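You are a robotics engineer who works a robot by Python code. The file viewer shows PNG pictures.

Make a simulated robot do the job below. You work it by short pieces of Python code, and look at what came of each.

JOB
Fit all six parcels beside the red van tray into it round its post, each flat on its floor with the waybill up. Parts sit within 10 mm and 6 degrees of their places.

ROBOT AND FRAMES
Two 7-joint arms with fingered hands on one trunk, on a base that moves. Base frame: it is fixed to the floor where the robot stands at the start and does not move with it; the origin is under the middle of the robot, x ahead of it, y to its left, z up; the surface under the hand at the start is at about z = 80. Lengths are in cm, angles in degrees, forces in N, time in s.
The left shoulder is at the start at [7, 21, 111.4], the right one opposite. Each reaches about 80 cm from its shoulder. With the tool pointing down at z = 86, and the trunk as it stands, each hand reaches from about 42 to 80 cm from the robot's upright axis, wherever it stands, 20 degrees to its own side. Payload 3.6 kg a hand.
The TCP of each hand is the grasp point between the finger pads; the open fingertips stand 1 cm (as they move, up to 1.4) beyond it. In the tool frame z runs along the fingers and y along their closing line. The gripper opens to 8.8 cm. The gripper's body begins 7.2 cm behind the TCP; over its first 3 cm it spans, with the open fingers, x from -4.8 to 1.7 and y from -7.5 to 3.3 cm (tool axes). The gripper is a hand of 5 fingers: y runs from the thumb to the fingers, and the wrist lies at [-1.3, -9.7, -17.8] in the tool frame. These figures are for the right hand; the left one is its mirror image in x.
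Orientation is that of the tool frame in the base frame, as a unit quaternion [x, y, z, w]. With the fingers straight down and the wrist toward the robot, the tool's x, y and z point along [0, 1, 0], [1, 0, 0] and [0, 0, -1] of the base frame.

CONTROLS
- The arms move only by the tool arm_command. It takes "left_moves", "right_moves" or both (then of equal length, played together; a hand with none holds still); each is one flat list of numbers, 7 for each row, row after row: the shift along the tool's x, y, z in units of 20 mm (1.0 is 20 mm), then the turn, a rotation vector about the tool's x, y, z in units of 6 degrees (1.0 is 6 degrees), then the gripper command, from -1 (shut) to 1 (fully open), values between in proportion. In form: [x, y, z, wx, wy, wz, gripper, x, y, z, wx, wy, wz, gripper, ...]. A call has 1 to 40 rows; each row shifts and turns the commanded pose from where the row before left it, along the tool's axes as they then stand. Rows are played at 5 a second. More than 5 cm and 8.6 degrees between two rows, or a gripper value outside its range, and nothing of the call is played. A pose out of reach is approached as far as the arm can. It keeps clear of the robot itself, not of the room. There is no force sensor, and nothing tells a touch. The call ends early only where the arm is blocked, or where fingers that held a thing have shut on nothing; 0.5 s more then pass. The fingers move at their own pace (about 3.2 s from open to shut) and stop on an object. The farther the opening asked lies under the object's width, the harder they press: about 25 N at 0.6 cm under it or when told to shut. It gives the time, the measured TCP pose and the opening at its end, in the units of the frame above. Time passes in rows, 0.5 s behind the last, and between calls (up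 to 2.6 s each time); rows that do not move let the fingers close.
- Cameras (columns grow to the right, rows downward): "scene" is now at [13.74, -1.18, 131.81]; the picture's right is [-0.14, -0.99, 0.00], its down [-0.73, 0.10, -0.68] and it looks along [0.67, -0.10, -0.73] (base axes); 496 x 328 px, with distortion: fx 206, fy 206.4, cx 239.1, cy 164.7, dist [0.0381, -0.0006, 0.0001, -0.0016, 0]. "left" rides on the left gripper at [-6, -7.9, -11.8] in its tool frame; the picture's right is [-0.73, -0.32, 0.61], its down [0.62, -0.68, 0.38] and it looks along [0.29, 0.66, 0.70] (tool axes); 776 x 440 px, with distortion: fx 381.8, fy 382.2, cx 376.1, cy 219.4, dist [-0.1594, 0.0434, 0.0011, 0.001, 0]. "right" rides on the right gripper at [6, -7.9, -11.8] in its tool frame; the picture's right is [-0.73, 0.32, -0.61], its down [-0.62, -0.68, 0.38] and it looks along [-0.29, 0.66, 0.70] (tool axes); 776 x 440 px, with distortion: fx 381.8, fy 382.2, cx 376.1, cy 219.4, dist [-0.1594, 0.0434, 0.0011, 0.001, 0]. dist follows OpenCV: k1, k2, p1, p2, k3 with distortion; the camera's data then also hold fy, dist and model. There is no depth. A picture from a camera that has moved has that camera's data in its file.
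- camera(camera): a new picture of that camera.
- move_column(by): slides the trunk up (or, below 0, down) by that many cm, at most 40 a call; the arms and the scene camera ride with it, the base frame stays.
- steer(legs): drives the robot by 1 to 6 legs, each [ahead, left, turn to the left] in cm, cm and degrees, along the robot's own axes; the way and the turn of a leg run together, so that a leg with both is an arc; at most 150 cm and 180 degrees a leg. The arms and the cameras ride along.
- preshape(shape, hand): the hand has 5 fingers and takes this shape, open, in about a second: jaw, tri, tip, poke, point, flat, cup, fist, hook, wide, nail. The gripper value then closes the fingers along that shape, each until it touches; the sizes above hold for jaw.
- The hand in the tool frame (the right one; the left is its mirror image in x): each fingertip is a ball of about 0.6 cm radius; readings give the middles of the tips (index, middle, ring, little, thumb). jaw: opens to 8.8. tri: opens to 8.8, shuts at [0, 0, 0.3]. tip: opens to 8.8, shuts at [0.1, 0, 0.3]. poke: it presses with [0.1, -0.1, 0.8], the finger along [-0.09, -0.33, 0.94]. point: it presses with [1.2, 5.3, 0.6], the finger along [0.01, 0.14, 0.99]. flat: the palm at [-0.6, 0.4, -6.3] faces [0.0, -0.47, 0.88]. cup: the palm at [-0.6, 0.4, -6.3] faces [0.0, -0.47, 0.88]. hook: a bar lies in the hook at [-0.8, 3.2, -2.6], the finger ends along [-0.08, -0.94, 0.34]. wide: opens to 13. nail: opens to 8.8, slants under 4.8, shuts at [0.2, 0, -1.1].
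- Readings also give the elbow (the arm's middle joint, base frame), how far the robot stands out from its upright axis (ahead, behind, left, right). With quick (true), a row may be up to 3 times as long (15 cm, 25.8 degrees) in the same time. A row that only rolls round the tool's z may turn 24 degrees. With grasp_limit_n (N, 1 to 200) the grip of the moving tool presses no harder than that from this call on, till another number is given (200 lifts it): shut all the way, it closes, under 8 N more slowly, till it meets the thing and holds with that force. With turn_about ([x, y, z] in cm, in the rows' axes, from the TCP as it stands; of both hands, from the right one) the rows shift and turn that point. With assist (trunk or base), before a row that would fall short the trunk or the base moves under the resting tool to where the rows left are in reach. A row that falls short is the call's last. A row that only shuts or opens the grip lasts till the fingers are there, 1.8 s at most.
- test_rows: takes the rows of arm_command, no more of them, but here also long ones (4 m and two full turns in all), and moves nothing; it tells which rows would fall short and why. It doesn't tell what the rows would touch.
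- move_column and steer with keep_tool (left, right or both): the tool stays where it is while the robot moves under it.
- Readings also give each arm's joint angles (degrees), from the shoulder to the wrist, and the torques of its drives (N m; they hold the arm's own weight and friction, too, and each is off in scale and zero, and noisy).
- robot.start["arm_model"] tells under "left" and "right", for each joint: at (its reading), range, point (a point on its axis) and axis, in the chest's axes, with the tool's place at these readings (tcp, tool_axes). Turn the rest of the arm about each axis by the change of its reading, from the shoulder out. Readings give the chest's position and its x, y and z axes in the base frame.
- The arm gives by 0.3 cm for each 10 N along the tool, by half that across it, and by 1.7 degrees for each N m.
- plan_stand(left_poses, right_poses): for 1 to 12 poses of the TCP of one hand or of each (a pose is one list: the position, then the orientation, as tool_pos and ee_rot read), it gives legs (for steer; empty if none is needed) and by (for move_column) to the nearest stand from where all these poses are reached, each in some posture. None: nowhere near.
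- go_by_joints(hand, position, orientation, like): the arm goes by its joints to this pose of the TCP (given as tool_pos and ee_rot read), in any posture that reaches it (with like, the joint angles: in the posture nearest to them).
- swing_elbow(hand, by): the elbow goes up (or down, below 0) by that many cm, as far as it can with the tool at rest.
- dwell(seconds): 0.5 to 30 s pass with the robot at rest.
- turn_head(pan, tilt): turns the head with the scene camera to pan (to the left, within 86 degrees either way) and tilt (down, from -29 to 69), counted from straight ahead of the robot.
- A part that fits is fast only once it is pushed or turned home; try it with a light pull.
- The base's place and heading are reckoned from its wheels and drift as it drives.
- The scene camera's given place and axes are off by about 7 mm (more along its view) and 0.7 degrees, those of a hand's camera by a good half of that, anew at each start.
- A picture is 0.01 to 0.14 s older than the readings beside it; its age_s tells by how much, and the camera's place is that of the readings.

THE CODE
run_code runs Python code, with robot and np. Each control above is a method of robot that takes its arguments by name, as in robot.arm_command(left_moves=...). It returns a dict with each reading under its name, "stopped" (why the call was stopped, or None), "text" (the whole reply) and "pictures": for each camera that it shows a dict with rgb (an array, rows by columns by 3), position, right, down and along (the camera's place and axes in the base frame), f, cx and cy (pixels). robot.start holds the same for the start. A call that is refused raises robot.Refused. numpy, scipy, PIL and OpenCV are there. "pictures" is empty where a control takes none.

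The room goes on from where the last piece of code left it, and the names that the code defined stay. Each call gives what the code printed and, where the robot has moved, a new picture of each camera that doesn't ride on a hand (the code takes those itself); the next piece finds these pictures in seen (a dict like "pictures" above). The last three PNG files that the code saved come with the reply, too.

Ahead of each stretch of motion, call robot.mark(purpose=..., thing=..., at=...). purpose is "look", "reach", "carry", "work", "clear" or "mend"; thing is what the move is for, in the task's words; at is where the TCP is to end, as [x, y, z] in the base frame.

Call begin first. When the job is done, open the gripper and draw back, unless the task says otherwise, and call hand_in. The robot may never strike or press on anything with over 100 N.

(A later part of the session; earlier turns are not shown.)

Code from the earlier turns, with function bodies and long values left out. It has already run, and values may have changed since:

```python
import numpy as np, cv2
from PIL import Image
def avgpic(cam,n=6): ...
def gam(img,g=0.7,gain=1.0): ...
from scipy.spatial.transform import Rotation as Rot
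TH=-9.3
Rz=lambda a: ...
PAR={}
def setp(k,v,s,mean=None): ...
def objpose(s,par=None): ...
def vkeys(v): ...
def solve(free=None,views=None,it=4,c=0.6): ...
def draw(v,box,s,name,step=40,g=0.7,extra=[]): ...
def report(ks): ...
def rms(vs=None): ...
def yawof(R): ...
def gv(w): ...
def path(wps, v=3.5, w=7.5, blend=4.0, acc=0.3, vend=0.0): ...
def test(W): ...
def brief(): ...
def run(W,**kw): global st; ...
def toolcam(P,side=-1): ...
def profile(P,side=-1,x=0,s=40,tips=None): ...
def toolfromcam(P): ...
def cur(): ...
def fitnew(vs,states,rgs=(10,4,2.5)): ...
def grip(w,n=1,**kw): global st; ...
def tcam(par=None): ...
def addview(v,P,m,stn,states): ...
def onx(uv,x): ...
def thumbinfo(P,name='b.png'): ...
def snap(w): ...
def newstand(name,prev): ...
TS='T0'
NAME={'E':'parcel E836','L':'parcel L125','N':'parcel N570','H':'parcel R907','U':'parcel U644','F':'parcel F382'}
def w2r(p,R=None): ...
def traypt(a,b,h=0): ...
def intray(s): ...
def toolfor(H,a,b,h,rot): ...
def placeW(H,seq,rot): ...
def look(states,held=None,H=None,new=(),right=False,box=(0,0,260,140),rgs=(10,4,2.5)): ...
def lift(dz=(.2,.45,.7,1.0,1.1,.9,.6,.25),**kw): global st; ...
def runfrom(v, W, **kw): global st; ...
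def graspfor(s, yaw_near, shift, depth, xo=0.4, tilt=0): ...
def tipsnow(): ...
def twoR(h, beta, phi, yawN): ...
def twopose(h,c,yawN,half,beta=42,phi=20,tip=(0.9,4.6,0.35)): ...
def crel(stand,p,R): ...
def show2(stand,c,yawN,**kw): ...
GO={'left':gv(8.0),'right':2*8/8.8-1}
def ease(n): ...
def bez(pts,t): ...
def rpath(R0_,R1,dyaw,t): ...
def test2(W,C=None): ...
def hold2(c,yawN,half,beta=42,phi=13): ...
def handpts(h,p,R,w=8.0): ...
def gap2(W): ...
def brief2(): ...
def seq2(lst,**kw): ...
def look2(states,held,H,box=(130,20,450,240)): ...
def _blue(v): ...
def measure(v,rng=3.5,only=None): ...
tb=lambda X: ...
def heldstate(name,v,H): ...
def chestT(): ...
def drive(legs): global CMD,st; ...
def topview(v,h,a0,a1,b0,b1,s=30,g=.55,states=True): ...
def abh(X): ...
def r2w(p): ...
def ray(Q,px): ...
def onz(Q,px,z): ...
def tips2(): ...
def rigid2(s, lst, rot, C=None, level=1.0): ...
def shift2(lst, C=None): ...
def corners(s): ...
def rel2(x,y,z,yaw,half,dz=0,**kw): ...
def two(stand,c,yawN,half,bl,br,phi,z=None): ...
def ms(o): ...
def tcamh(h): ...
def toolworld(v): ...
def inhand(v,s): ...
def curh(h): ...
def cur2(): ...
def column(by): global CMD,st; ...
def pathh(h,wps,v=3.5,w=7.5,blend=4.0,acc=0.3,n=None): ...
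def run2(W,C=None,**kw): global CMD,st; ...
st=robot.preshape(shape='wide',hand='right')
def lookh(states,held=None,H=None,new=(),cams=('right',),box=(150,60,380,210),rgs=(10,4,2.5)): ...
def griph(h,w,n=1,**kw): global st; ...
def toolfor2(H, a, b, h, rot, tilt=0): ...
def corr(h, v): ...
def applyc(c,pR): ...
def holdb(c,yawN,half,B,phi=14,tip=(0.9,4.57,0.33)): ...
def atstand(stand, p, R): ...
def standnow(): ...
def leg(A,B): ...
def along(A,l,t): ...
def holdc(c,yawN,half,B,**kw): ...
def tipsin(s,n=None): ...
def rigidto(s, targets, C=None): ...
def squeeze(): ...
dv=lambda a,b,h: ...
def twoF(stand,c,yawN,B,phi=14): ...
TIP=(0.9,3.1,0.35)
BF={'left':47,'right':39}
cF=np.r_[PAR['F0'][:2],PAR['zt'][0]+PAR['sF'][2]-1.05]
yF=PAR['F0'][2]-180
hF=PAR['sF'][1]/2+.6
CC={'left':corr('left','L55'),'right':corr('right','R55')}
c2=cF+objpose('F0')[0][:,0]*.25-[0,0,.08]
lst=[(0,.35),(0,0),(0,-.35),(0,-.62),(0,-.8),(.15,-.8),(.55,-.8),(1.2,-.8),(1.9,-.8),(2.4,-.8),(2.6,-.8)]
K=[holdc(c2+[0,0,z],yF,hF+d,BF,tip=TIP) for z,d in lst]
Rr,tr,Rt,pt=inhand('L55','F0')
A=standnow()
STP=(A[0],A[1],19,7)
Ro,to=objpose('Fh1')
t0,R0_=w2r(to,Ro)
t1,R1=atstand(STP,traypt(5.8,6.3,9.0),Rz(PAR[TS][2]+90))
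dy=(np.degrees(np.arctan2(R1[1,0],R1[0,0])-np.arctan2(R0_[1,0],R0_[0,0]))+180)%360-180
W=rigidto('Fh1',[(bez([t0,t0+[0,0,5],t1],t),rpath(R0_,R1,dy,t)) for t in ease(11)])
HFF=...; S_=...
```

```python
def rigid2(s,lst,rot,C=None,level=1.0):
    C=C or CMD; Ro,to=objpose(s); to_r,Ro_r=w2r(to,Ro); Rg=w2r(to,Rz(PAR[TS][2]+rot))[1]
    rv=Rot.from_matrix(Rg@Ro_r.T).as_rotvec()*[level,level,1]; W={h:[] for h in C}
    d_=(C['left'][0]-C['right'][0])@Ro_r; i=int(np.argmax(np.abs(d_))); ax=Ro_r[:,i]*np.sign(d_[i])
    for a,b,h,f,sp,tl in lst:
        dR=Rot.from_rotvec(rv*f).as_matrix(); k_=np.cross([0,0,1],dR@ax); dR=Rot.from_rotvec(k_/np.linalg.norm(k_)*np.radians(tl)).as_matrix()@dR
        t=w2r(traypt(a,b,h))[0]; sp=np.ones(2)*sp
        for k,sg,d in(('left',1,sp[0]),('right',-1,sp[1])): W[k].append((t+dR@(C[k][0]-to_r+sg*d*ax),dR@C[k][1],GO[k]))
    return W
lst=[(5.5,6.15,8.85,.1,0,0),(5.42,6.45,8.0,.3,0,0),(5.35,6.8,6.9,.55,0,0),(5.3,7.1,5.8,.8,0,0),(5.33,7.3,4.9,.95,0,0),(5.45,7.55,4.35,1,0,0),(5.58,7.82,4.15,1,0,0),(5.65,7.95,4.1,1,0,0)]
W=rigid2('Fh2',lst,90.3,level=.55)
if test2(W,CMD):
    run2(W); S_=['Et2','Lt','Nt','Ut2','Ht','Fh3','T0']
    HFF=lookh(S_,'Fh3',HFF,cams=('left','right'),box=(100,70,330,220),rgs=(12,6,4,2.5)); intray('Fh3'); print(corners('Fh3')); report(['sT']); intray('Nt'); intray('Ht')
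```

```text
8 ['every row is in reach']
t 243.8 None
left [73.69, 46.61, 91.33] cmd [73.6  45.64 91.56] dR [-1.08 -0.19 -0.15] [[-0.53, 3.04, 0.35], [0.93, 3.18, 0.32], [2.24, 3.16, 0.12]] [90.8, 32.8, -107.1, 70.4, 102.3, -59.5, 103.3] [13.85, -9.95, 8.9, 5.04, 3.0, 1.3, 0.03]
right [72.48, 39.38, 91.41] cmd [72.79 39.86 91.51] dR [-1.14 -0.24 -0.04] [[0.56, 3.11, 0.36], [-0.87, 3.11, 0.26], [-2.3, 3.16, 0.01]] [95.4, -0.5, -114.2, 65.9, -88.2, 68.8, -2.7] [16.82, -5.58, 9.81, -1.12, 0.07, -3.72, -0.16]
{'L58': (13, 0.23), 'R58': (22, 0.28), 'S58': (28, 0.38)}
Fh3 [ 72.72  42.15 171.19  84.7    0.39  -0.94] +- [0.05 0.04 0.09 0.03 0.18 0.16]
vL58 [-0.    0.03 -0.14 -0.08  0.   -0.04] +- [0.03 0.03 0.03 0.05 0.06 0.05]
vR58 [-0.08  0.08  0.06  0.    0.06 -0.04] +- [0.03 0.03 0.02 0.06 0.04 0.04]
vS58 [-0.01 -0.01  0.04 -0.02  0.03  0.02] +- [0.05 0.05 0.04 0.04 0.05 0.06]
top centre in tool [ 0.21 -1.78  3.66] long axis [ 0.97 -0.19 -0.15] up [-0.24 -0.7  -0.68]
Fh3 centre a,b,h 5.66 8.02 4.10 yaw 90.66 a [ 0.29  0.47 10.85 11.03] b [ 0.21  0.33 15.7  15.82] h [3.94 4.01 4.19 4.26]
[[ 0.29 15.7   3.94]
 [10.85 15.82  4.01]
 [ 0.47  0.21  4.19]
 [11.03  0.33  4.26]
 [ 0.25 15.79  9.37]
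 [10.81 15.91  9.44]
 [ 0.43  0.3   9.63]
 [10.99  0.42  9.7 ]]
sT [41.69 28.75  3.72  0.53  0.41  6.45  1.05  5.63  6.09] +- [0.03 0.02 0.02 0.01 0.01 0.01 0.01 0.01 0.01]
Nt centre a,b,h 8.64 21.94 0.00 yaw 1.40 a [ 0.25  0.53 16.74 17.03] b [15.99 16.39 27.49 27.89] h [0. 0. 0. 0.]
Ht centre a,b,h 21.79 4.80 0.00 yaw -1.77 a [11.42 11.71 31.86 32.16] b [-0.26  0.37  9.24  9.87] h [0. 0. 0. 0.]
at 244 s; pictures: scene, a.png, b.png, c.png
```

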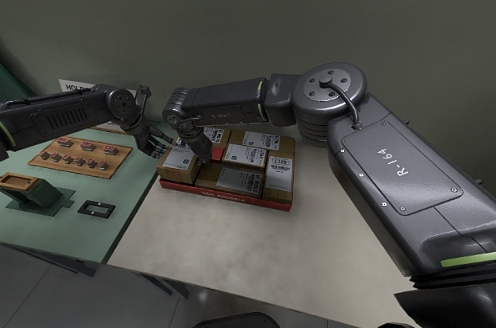

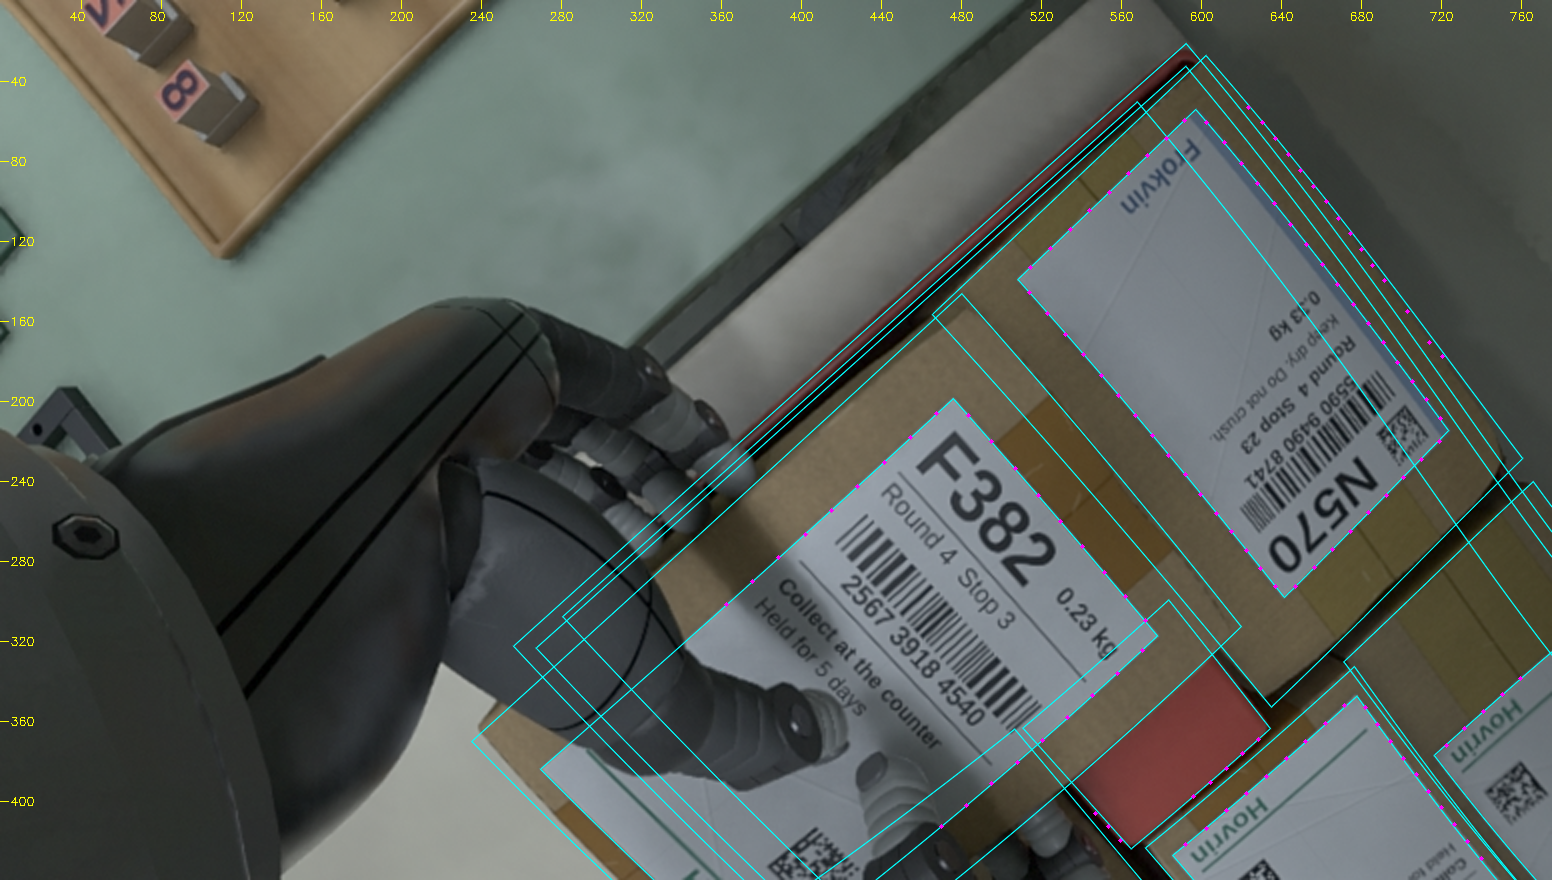

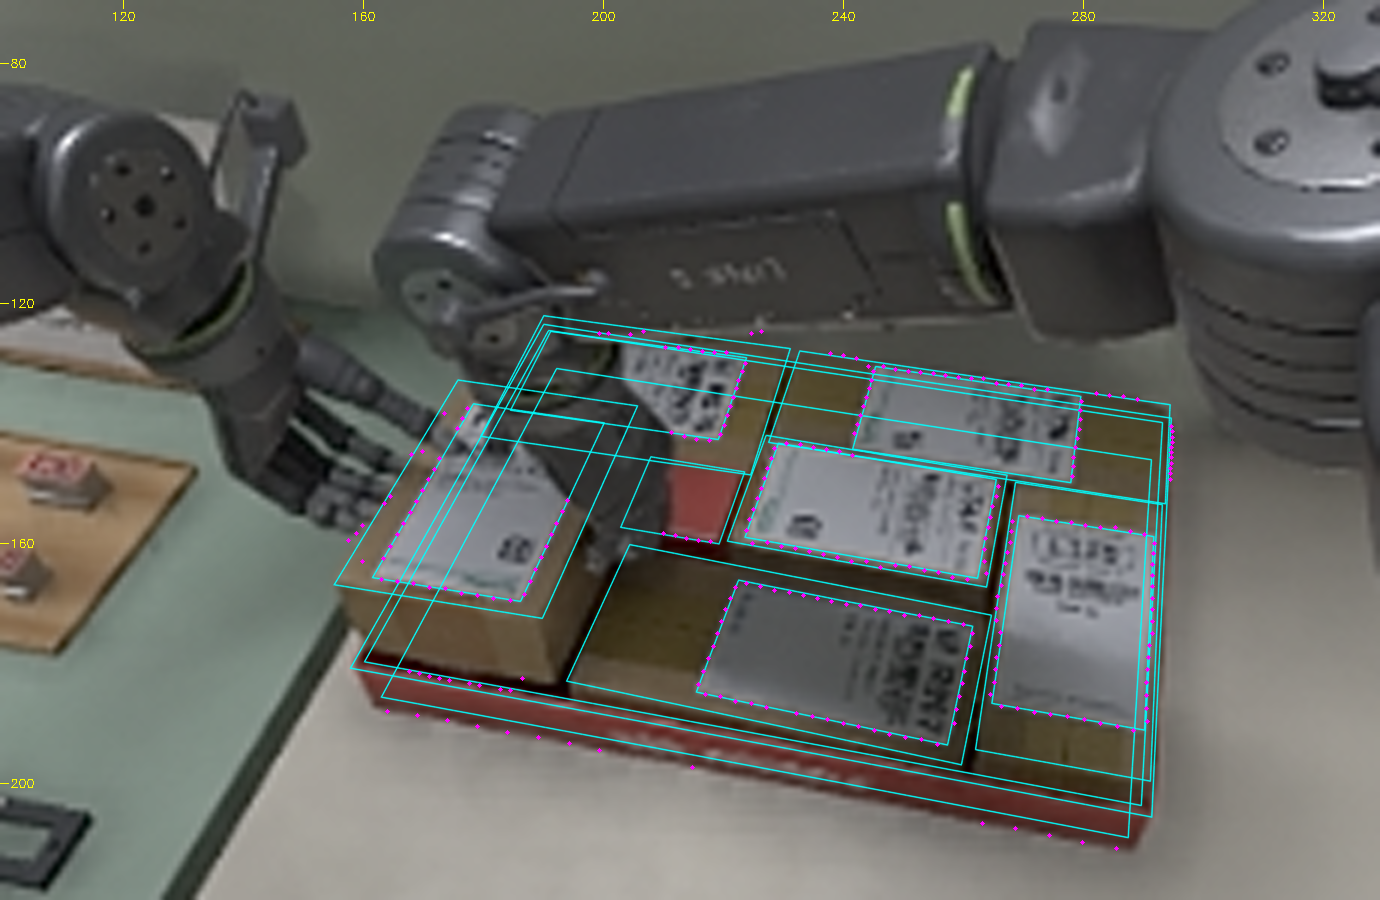

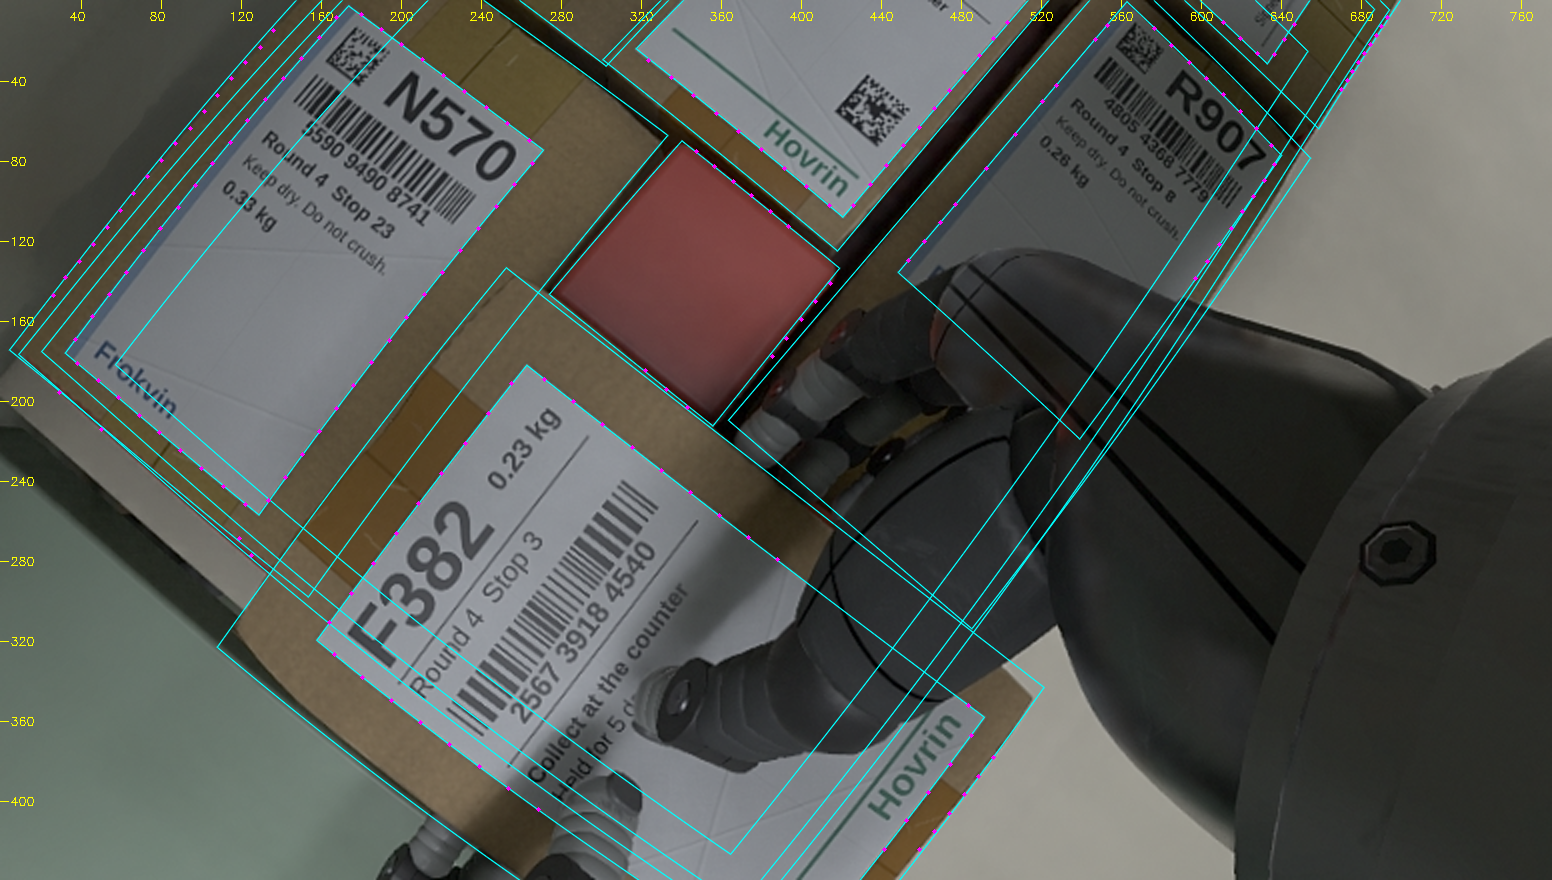

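```python
lst=[(5.8,8.13,4.05,.6,0,0),(5.87,8.19,3.8,1,0,0),(5.87,8.2,3.35,1,0,0),(5.87,8.19,2.8,1,0,.2),(5.85,8.13,2.15,1,0,1.2),(5.83,8.06,1.55,1,0,2.5),(5.81,8.02,1.15,1,0,3.4),(5.8,8.0,.97,1,0,3.8)]
W=rigid2('Fh3',lst,90.35,level=.6)
if test2(W,CMD):
    run2(W); S_=['Et2','Lt','Nt','Ut2','Ht','Fh4','T0']
    HFF=lookh(S_,'Fh4',HFF,cams=('left','right'),box=(100,70,330,220),rgs=(12,6,4,2.5)); intray('Fh4'); print(corners('Fh4')); print(tips2())
```

```text
8 ['every row is in reach']
t 245.9 None
left [73.56, 46.98, 88.03] cmd [73.57 45.93 88.22] dR [-0.99 -0.17  0.19] [[-0.45, 3.1, 0.39], [0.93, 3.18, 0.32], [2.24, 3.16, 0.12]] [86.1, 32.7, -106.7, 66.5, 105.8, -55.4, 97.2] [14.79, -9.8, 8.67, 6.36, 3.1, 0.96, 0.01]
right [72.49, 39.61, 88.38] cmd [72.73 40.16 88.54] dR [-0.81 -0.05 -0.43] [[0.56, 3.11, 0.36], [-1.0, 3.09, 0.32], [-2.3, 3.16, 0.01]] [88.7, -3.0, -109.8, 60.1, -95.9, 73.5, -4.1] [16.49, -7.74, 9.52, 0.2, 0.03, -3.83, -0.09]
{'L59': (13, 0.41), 'R59': (19, 0.44), 'S59': (22, 0.45)}
Fh4 [ 72.7   42.07 171.42  81.54   3.5    0.68] +- [0.05 0.04 0.09 0.03 0.18 0.16]
vL59 [-0.01 -0.02  0.    0.11 -0.04  0.13] +- [0.03 0.03 0.03 0.06 0.06 0.05]
vR59 [ 0.   -0.03 -0.02 -0.04 -0.09  0.18] +- [0.03 0.03 0.02 0.06 0.04 0.04]
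vS59 [-0.02  0.01  0.04 -0.    0.02  0.07] +- [0.05 0.05 0.04 0.05 0.05 0.06]
top centre in tool [ 0.19 -1.73  3.69] long axis [ 0.97 -0.18 -0.13] up [-0.22 -0.71 -0.67]
Fh4 centre a,b,h 5.75 8.01 0.94 yaw 90.89 a [ 0.35  0.6  10.9  11.14] b [ 0.18  0.34 15.67 15.84] h [0.71 1.36 0.53 1.17]
[[ 0.35 15.67  0.71]
 [10.9  15.84  1.36]
 [ 0.6   0.18  0.53]
 [11.14  0.34  1.17]
 [ 0.02 15.6   6.13]
 [10.57 15.77  6.78]
 [ 0.26  0.11  5.95]
 [10.81  0.27  6.6 ]]
{'left': array([[ 0.64,  9.23,  5.  ],
       [ 0.55,  7.9 ,  4.7 ],
       [ 0.37,  6.45,  4.4 ],
       [-0.54,  5.19,  4.7 ],
       [ 4.54,  7.62,  9.7 ]]), 'right': array([[10.6 ,  8.98,  5.9 ],
       [10.64,  7.47,  5.6 ],
       [10.84,  6.19,  5.5 ],
       [11.36,  4.85,  6.  ],
       [ 5.46,  7.56,  9.4 ]])}
at 246 s; pictures: scene, a.png, b.png, c.png
```

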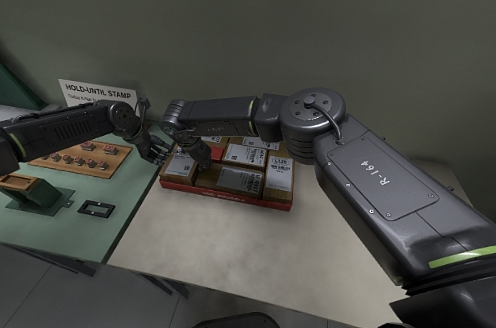

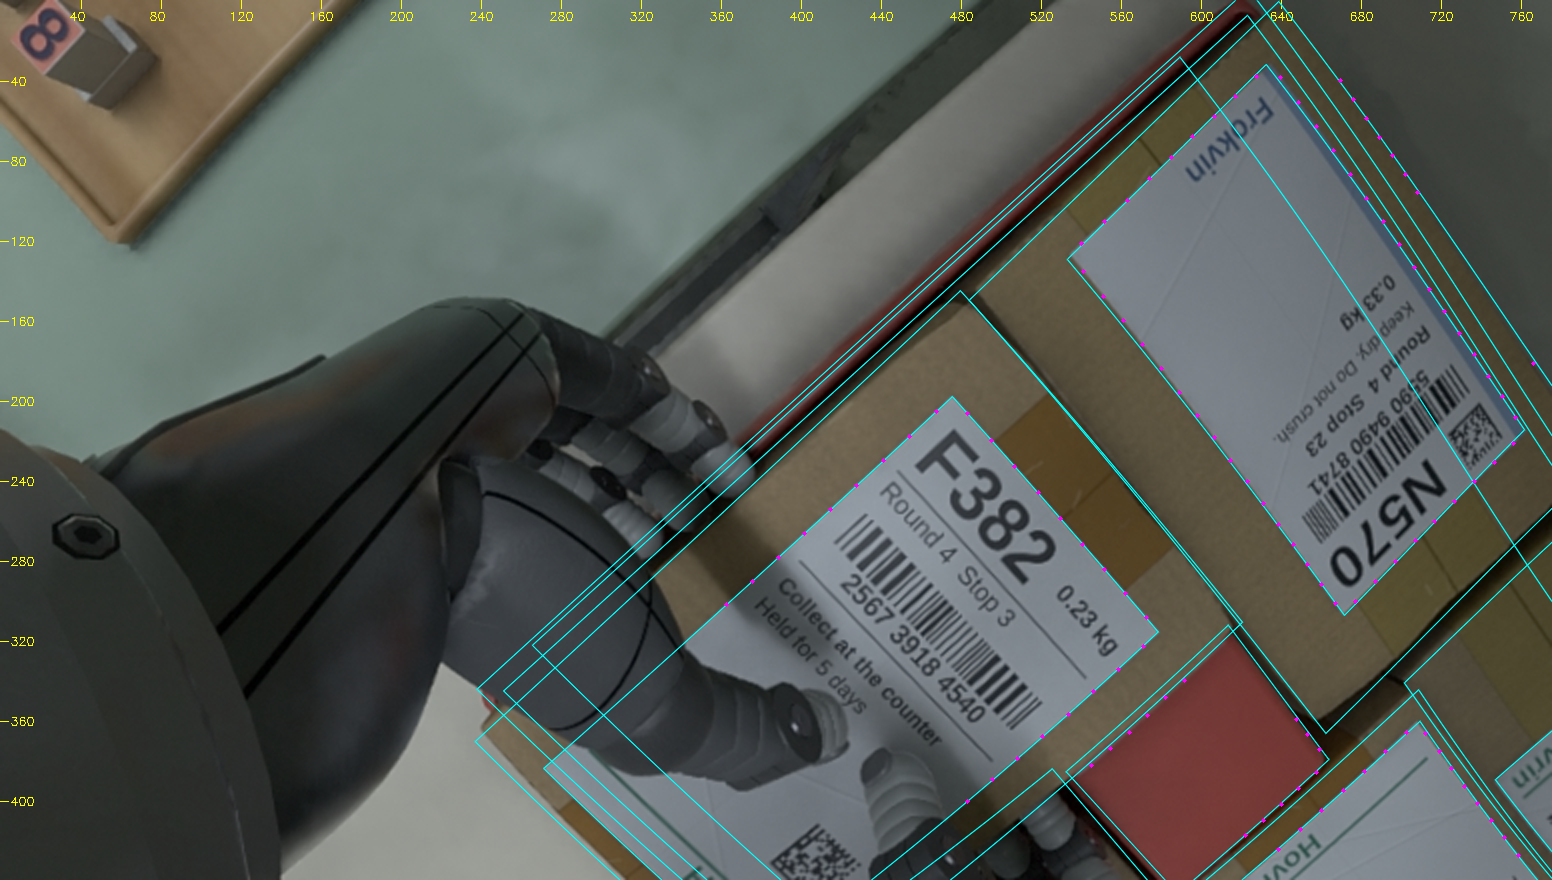

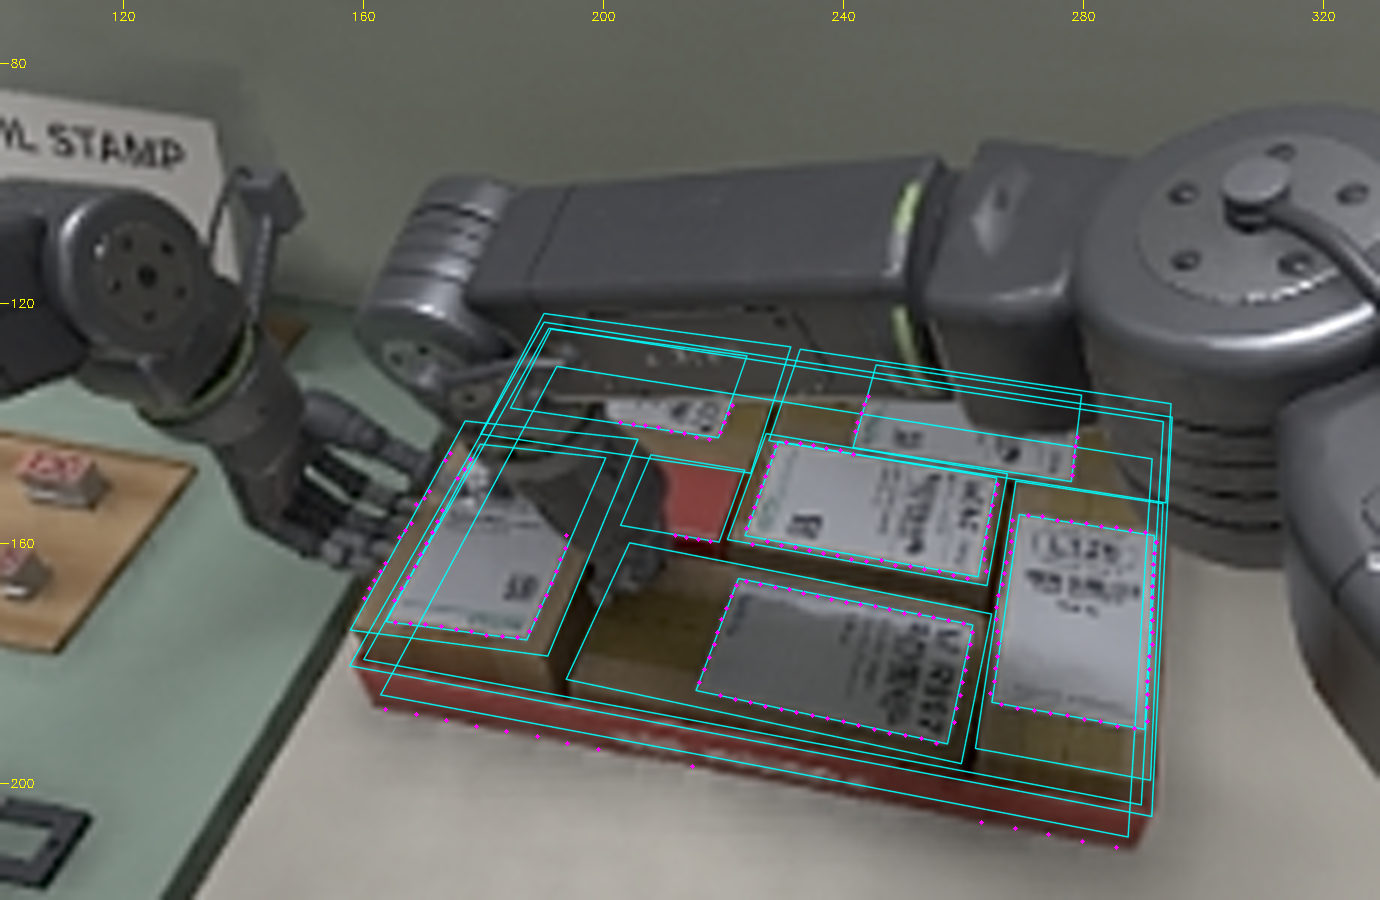

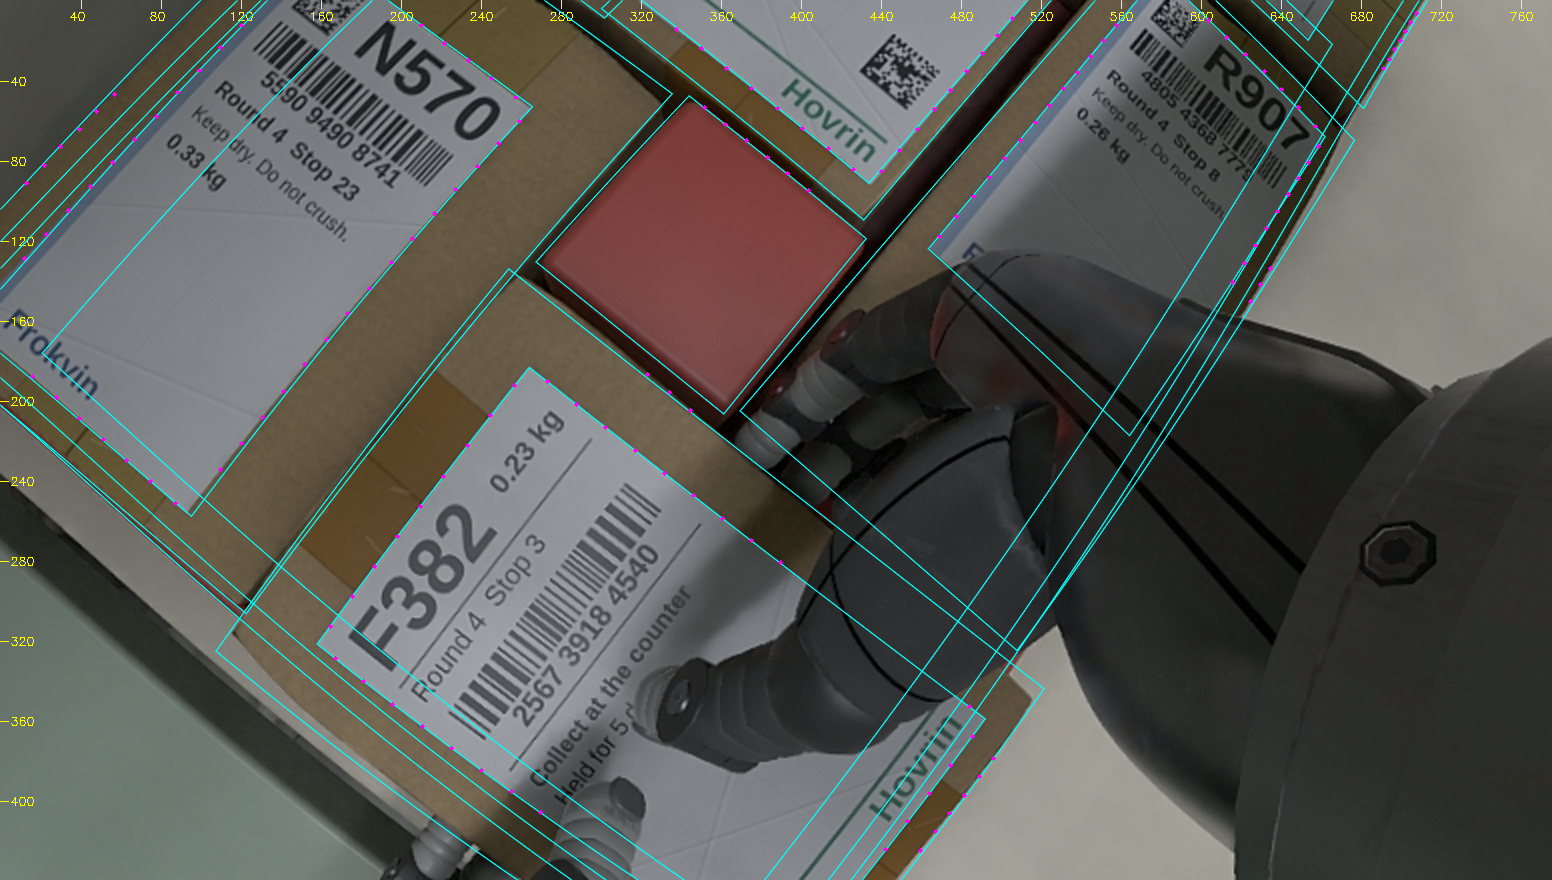

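```python
W=shift2([(0,0,-.12*min(1,s/.5),s,s) for s in(.2,.42,.58,.7,.8,.9,1.0)]+[(0,0,0,1.2,1.2),(0,0,.3,1.45,1.45)])
robot.mark(purpose='clear',thing=NAME['F'],at=[float(x) for x in W['left'][-1][0]])
run2(W)
setp('Ft',PAR['Fh4'][:3],[1,1,3]); S_=['Et2','Lt','Nt','Ut2','Ht','Ft','T0']
lookh(S_,new=['Ft'],cams=('left','right'),box=(100,70,330,220),rgs=(14,8,4,2.5))
for s in S_[:6]: intray(s)
# the way back: up, apart and toward me
dv=lambda a,b,h:w2r(traypt(a,b,h))[0]-w2r(traypt(0,0,0))[0]
p,R=CMD['right']; Wr=pathh('right',[(p+dv(1.5,-.5,6),R,gv(5.5)),(p+dv(33,-9,17),R,gv(10))],blend=5,v=3.5)
p,R=CMD['left']; Wl=pathh('left',[(p+dv(-1,-.5,6),R,gv(5.5)),(p+dv(-5,-11,17),R,gv(10))],blend=5,n=len(Wr)); W={'left':Wl,'right':Wr}
print(test2(W,CMD),gap2(W))
```

```text
t 249.1 None
left [73.82, 47.34, 88.25] cmd [73.78 47.36 88.52] dR [ 0.29 -0.3   0.28] [[-0.48, 3.04, 0.32], [0.93, 3.18, 0.32], [2.24, 3.16, 0.12]] [85.3, 32.8, -105.4, 64.7, 107.2, -56.2, 94.6] [15.01, -0.51, 4.74, -0.2, 0.12, 0.25, 0.06]
right [72.2, 38.6, 88.63] cmd [72.52 38.73 88.84] dR [ 0.23  0.03 -0.06] [[0.52, 3.14, 0.3], [-1.01, 2.99, 0.31], [-2.3, 3.16, 0.01]] [89.3, 0.1, -109.8, 65.2, -96.8, 72.4, -2.0] [14.76, 0.57, 4.7, -1.01, -0.18, -0.06, -0.01]
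{'L60': (14, 0.46), 'R60': (20, 0.35), 'S60': (23, 0.5)}
Ft [ 72.48  42.28 171.75] +- [0.04 0.04 0.09]
vL60 [ 0.06 -0.01  0.06  0.1  -0.01  0.08] +- [0.03 0.03 0.03 0.06 0.06 0.04]
vR60 [ 0.05  0.04 -0.04  0.05 -0.07  0.2 ] +- [0.03 0.03 0.01 0.06 0.04 0.04]
vS60 [-0.03  0.    0.05  0.01  0.01  0.07] +- [0.05 0.05 0.04 0.05 0.05 0.05]
Et2 centre a,b,h 29.19 23.36 0.00 yaw 0.15 a [17.44 17.46 40.93 40.95] b [19.07 19.13 27.59 27.65] h [0. 0. 0. 0.]
Lt centre a,b,h 36.58 9.59 0.00 yaw -89.64 a [32.31 32.42 40.74 40.85] b [ 0.37  0.42 18.76 18.81] h [0. 0. 0. 0.]
Nt centre a,b,h 8.63 21.94 0.00 yaw 1.38 a [ 0.25  0.52 16.74 17.02] b [15.99 16.39 27.49 27.89] h [0. 0. 0. 0.]
Ut2 centre a,b,h 24.49 14.68 0.00 yaw -0.51 a [17.25 17.32 31.67 31.74] b [10.33 10.46 18.89 19.02] h [0. 0. 0. 0.]
Ht centre a,b,h 21.80 4.79 0.00 yaw -1.70 a [11.43 11.71 31.88 32.16] b [-0.26  0.35  9.24  9.85] h [0. 0. 0. 0.]
Ft centre a,b,h 5.58 7.76 0.00 yaw 91.22 a [ 0.13  0.46 10.7  11.03] b [-0.1   0.12 15.4  15.62] h [0. 0. 0. 0.]
15 ['every row is in reach']
True [ 0.76  1.46  3.3   6.22  9.49 12.87 16.3  19.75 23.21 26.67 30.14 33.47 35.97 37.64 38.47]
at 249 s; pictures: scene, a.png, b.png, c.png
```

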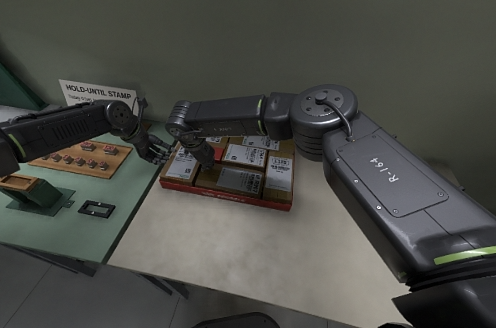

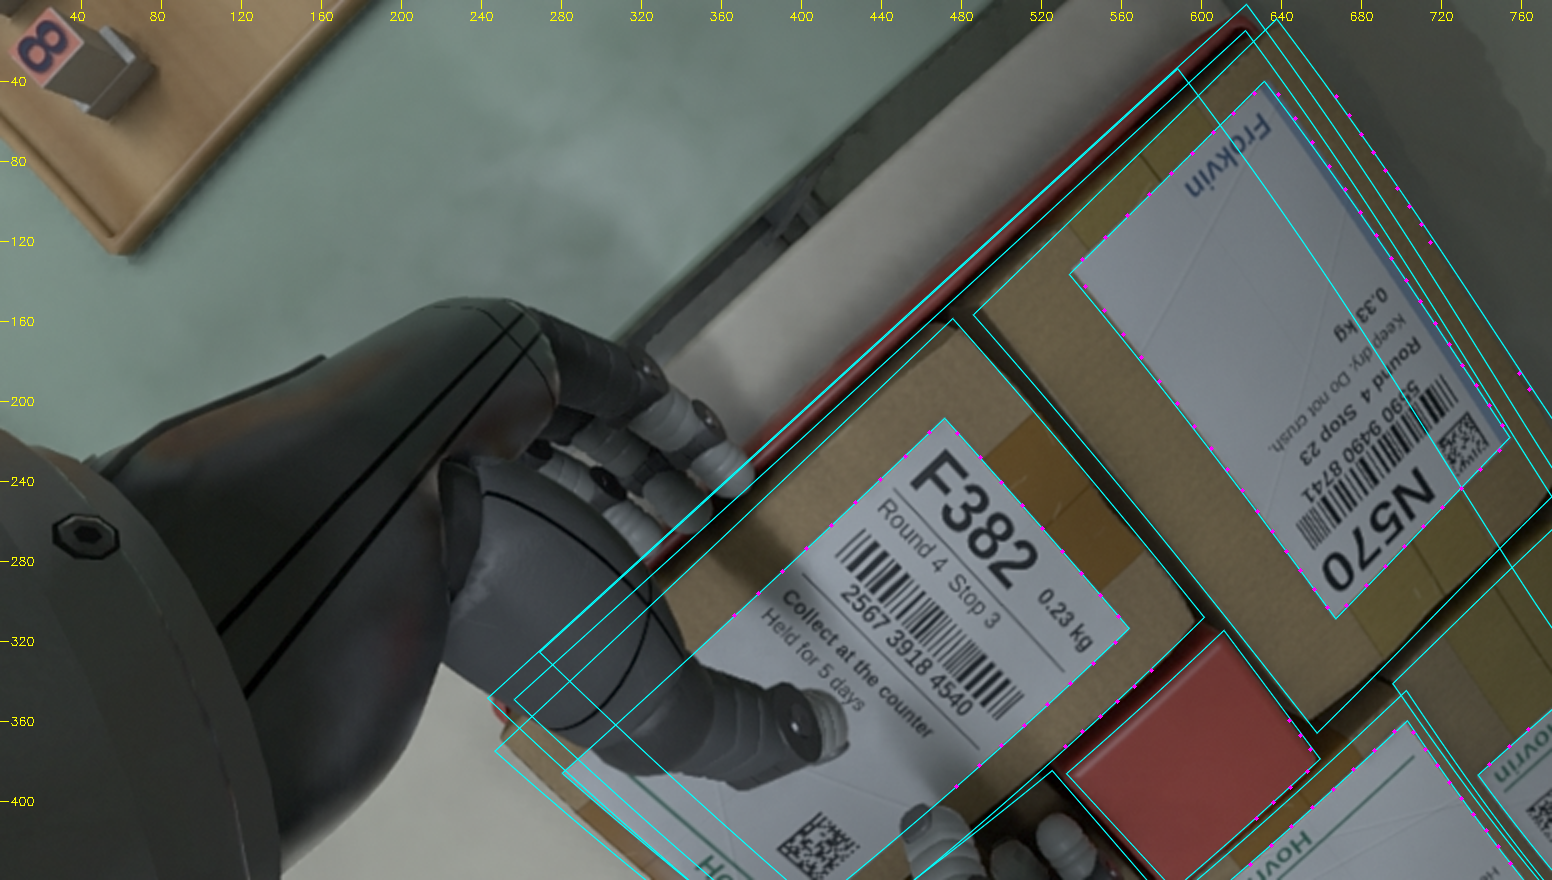

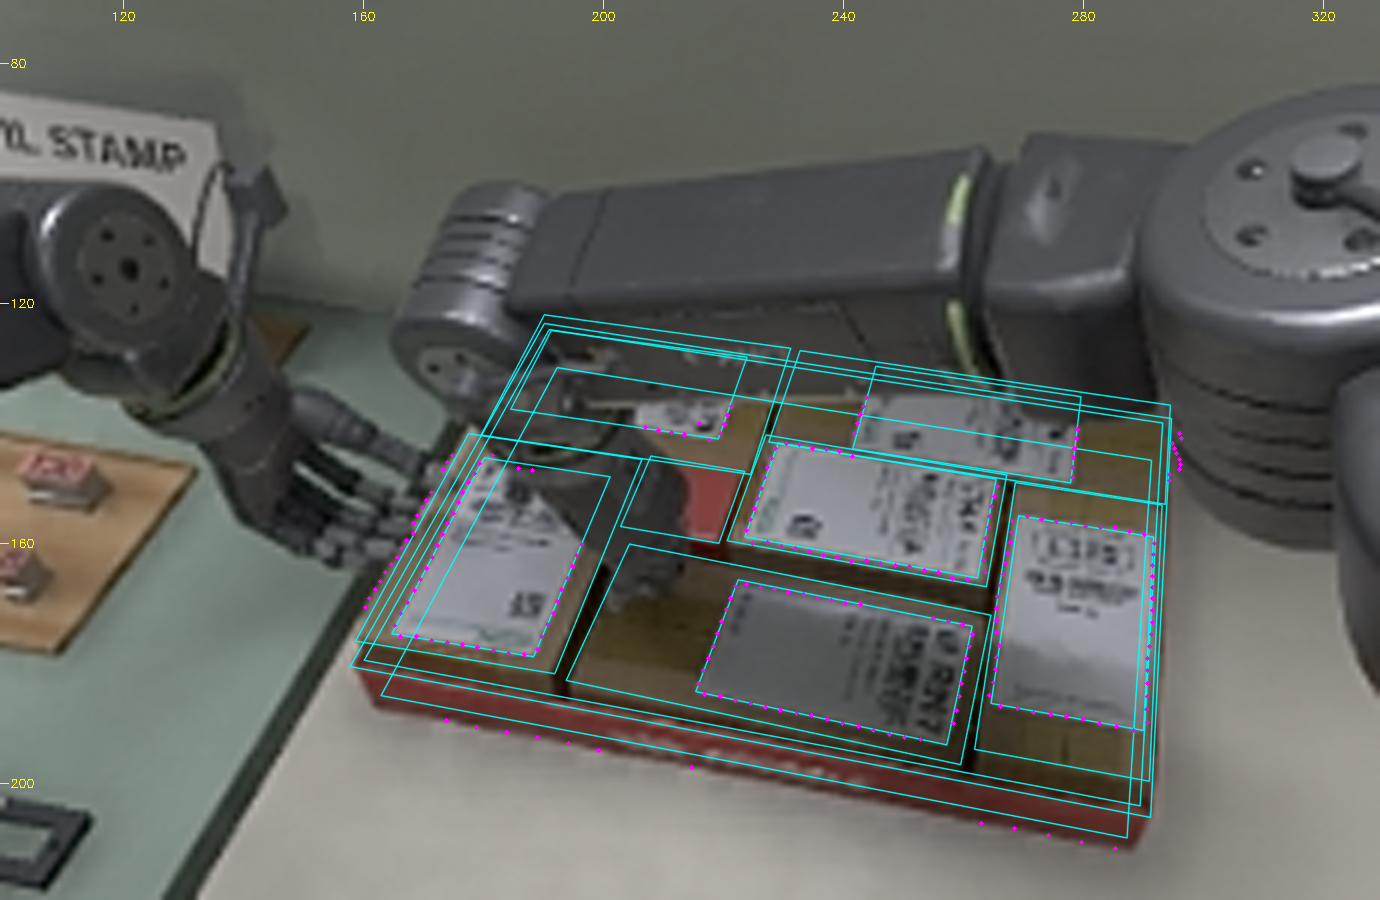

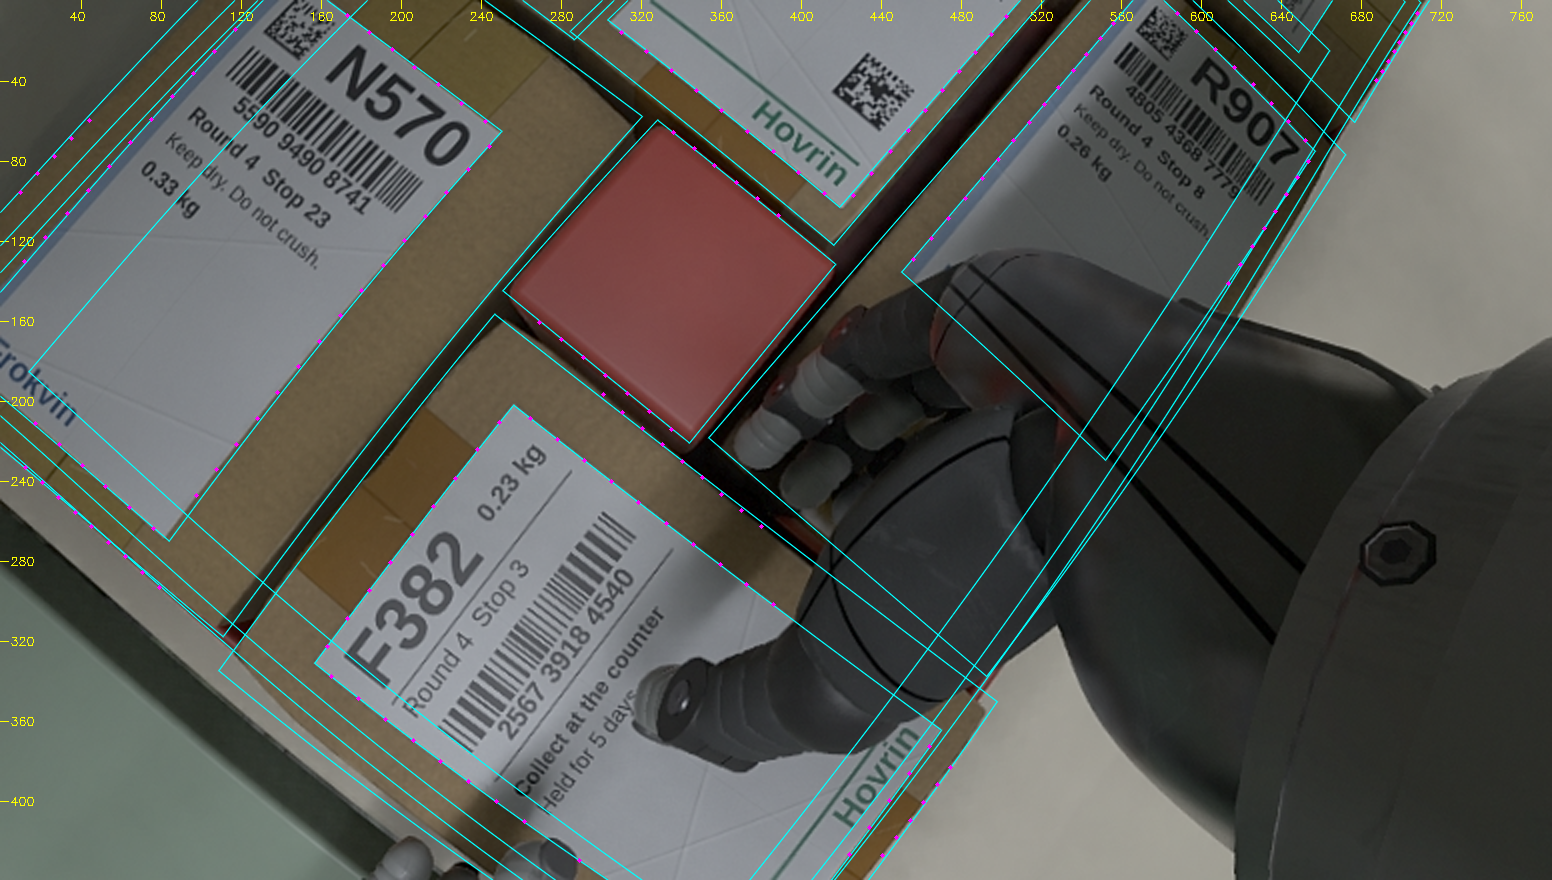

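```python
robot.mark(purpose='clear',thing='red van tray',at=[float(x) for x in W['left'][-1][0]])
run2(W)
fin=[]
for s in S_[:6]:
    n_=s[0]+'f'; setp(n_,np.r_[PAR[s],objpose(s)[1][2],0,0],[1,1,4,1,4,4]); fin.append(n_)
lookh(fin+['T0'],new=fin,cams=('left','right'),box=(130,100,330,230),rgs=(10,6,4,2.5))
NOM=dict(E=(29,23.5),L=(36.5,9.5),N=(8.5,22),U=(24.5,14.5),H=(21.5,5),F=(5.5,8))
for s in fin:
    intray(s); print('   off by %.1f mm'%(10*np.linalg.norm(abh(objpose(s)[1])[0][:2]-NOM[s[0]])))
P=avgpic('scene',6); Image.fromarray(cv2.resize(gam(P['rgb'],.7),None,fx=3,fy=3,interpolation=cv2.INTER_CUBIC)).save('b.png')
for c,n in(('left','a'),('right','c')): Image.fromarray(cv2.resize(gam(avgpic(c,3)['rgb'],.7),None,fx=2,fy=2,interpolation=cv2.INTER_CUBIC)).save(n+'.png')
```

```text
t 252.9 None
left [63.68, 53.94, 105.38] cmd [ 63.7   54.03 105.52] dR [ 0.03 -0.26  0.28] [[-0.48, 5.49, -0.12], [0.9, 5.61, 0.03], [2.32, 5.6, -0.33]] [104.9, 58.5, -101.1, 93.7, 108.3, -74.3, 101.8] [11.3, -1.77, 5.71, -0.51, 0.14, 0.24, 0.03]
right [58.29, 7.08, 105.42] cmd [ 58.45   7.55 105.84] dR [ 0.34  0.13 -0.07] [[0.51, 5.64, -0.18], [-0.97, 5.67, -0.04], [-2.41, 5.69, -0.34]] [139.8, 65.0, -129.3, 137.9, -85.8, 81.6, -3.8] [7.78, -5.86, 4.67, -1.95, -0.16, 0.02, 0.0]
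{'L61': (34, 0.21), 'R61': (22, 0.16), 'S61': (30, 0.41)}
Ef [84.11 16.42 80.83 80.57 -0.19  0.03] +- [0.05 0.05 0.15 0.05 0.17 0.1 ]
Lf [69.27 11.36 -9.03 80.54  0.03  0.02] +- [0.05 0.05 0.11 0.05 0.16 0.15]
Nf [86.18 36.94 81.09 80.58  0.22 -0.08] +- [0.06 0.06 0.16 0.06 0.23 0.2 ]
Uf [76.33 22.48 80.22 80.56 -0.29 -0.06] +- [0.05 0.05 0.1  0.05 0.17 0.1 ]
Hf [66.94 26.78 78.84 80.57  0.41 -0.19] +- [0.04 0.05 0.1  0.05 0.25 0.1 ]
Ff [ 72.64  42.35 171.61  80.61  -0.13  -0.06] +- [0.05 0.05 0.13 0.05 0.27 0.22]
vL61 [ 0.04 -0.02  0.01 -0.06  0.02 -0.04] +- [0.04 0.04 0.04 0.06 0.05 0.05]
vR61 [-0.05  0.03 -0.01 -0.04  0.09  0.06] +- [0.04 0.04 0.04 0.06 0.06 0.05]
vS61 [-0.01 -0.01  0.04 -0.02  0.03  0.01] +- [0.05 0.05 0.05 0.05 0.05 0.06]
Ef centre a,b,h 29.18 23.48 -0.03 yaw 0.30 a [17.41 17.46 40.9  40.94] b [19.16 19.28 27.68 27.8 ] h [-0.   -0.03 -0.02 -0.05]
   off by 1.8 mm
Lf centre a,b,h 36.61 9.68 -0.06 yaw -89.55 a [32.32 32.46 40.75 40.9 ] b [ 0.45  0.51 18.84 18.91] h [-0.06 -0.05 -0.06 -0.06]
   off by 2.1 mm
Nf centre a,b,h 8.60 22.14 -0.02 yaw 0.56 a [ 0.29  0.4  16.8  16.91] b [16.31 16.47 27.81 27.97] h [-0.05 -0.01 -0.03  0.02]
   off by 1.7 mm
Uf centre a,b,h 24.48 14.80 -0.04 yaw -0.31 a [17.25 17.29 31.67 31.72] b [10.48 10.56 19.04 19.12] h [-0.02 -0.07 -0.01 -0.05]
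   off by 3.0 mm
Hf centre a,b,h 21.79 4.84 -0.02 yaw -1.69 a [11.42 11.7  31.87 32.15] b [-0.21  0.39  9.28  9.89] h [-0.09 -0.02 -0.02  0.05]
   off by 3.3 mm
Ff centre a,b,h 5.49 7.90 0.02 yaw 91.08 a [ 0.06  0.35 10.64 10.93] b [ 0.04  0.24 15.55 15.75] h [ 0.02 -0.    0.04  0.01]
   off by 1.0 mm
at 253 s; pictures: scene, b.png, a.png, c.png
```

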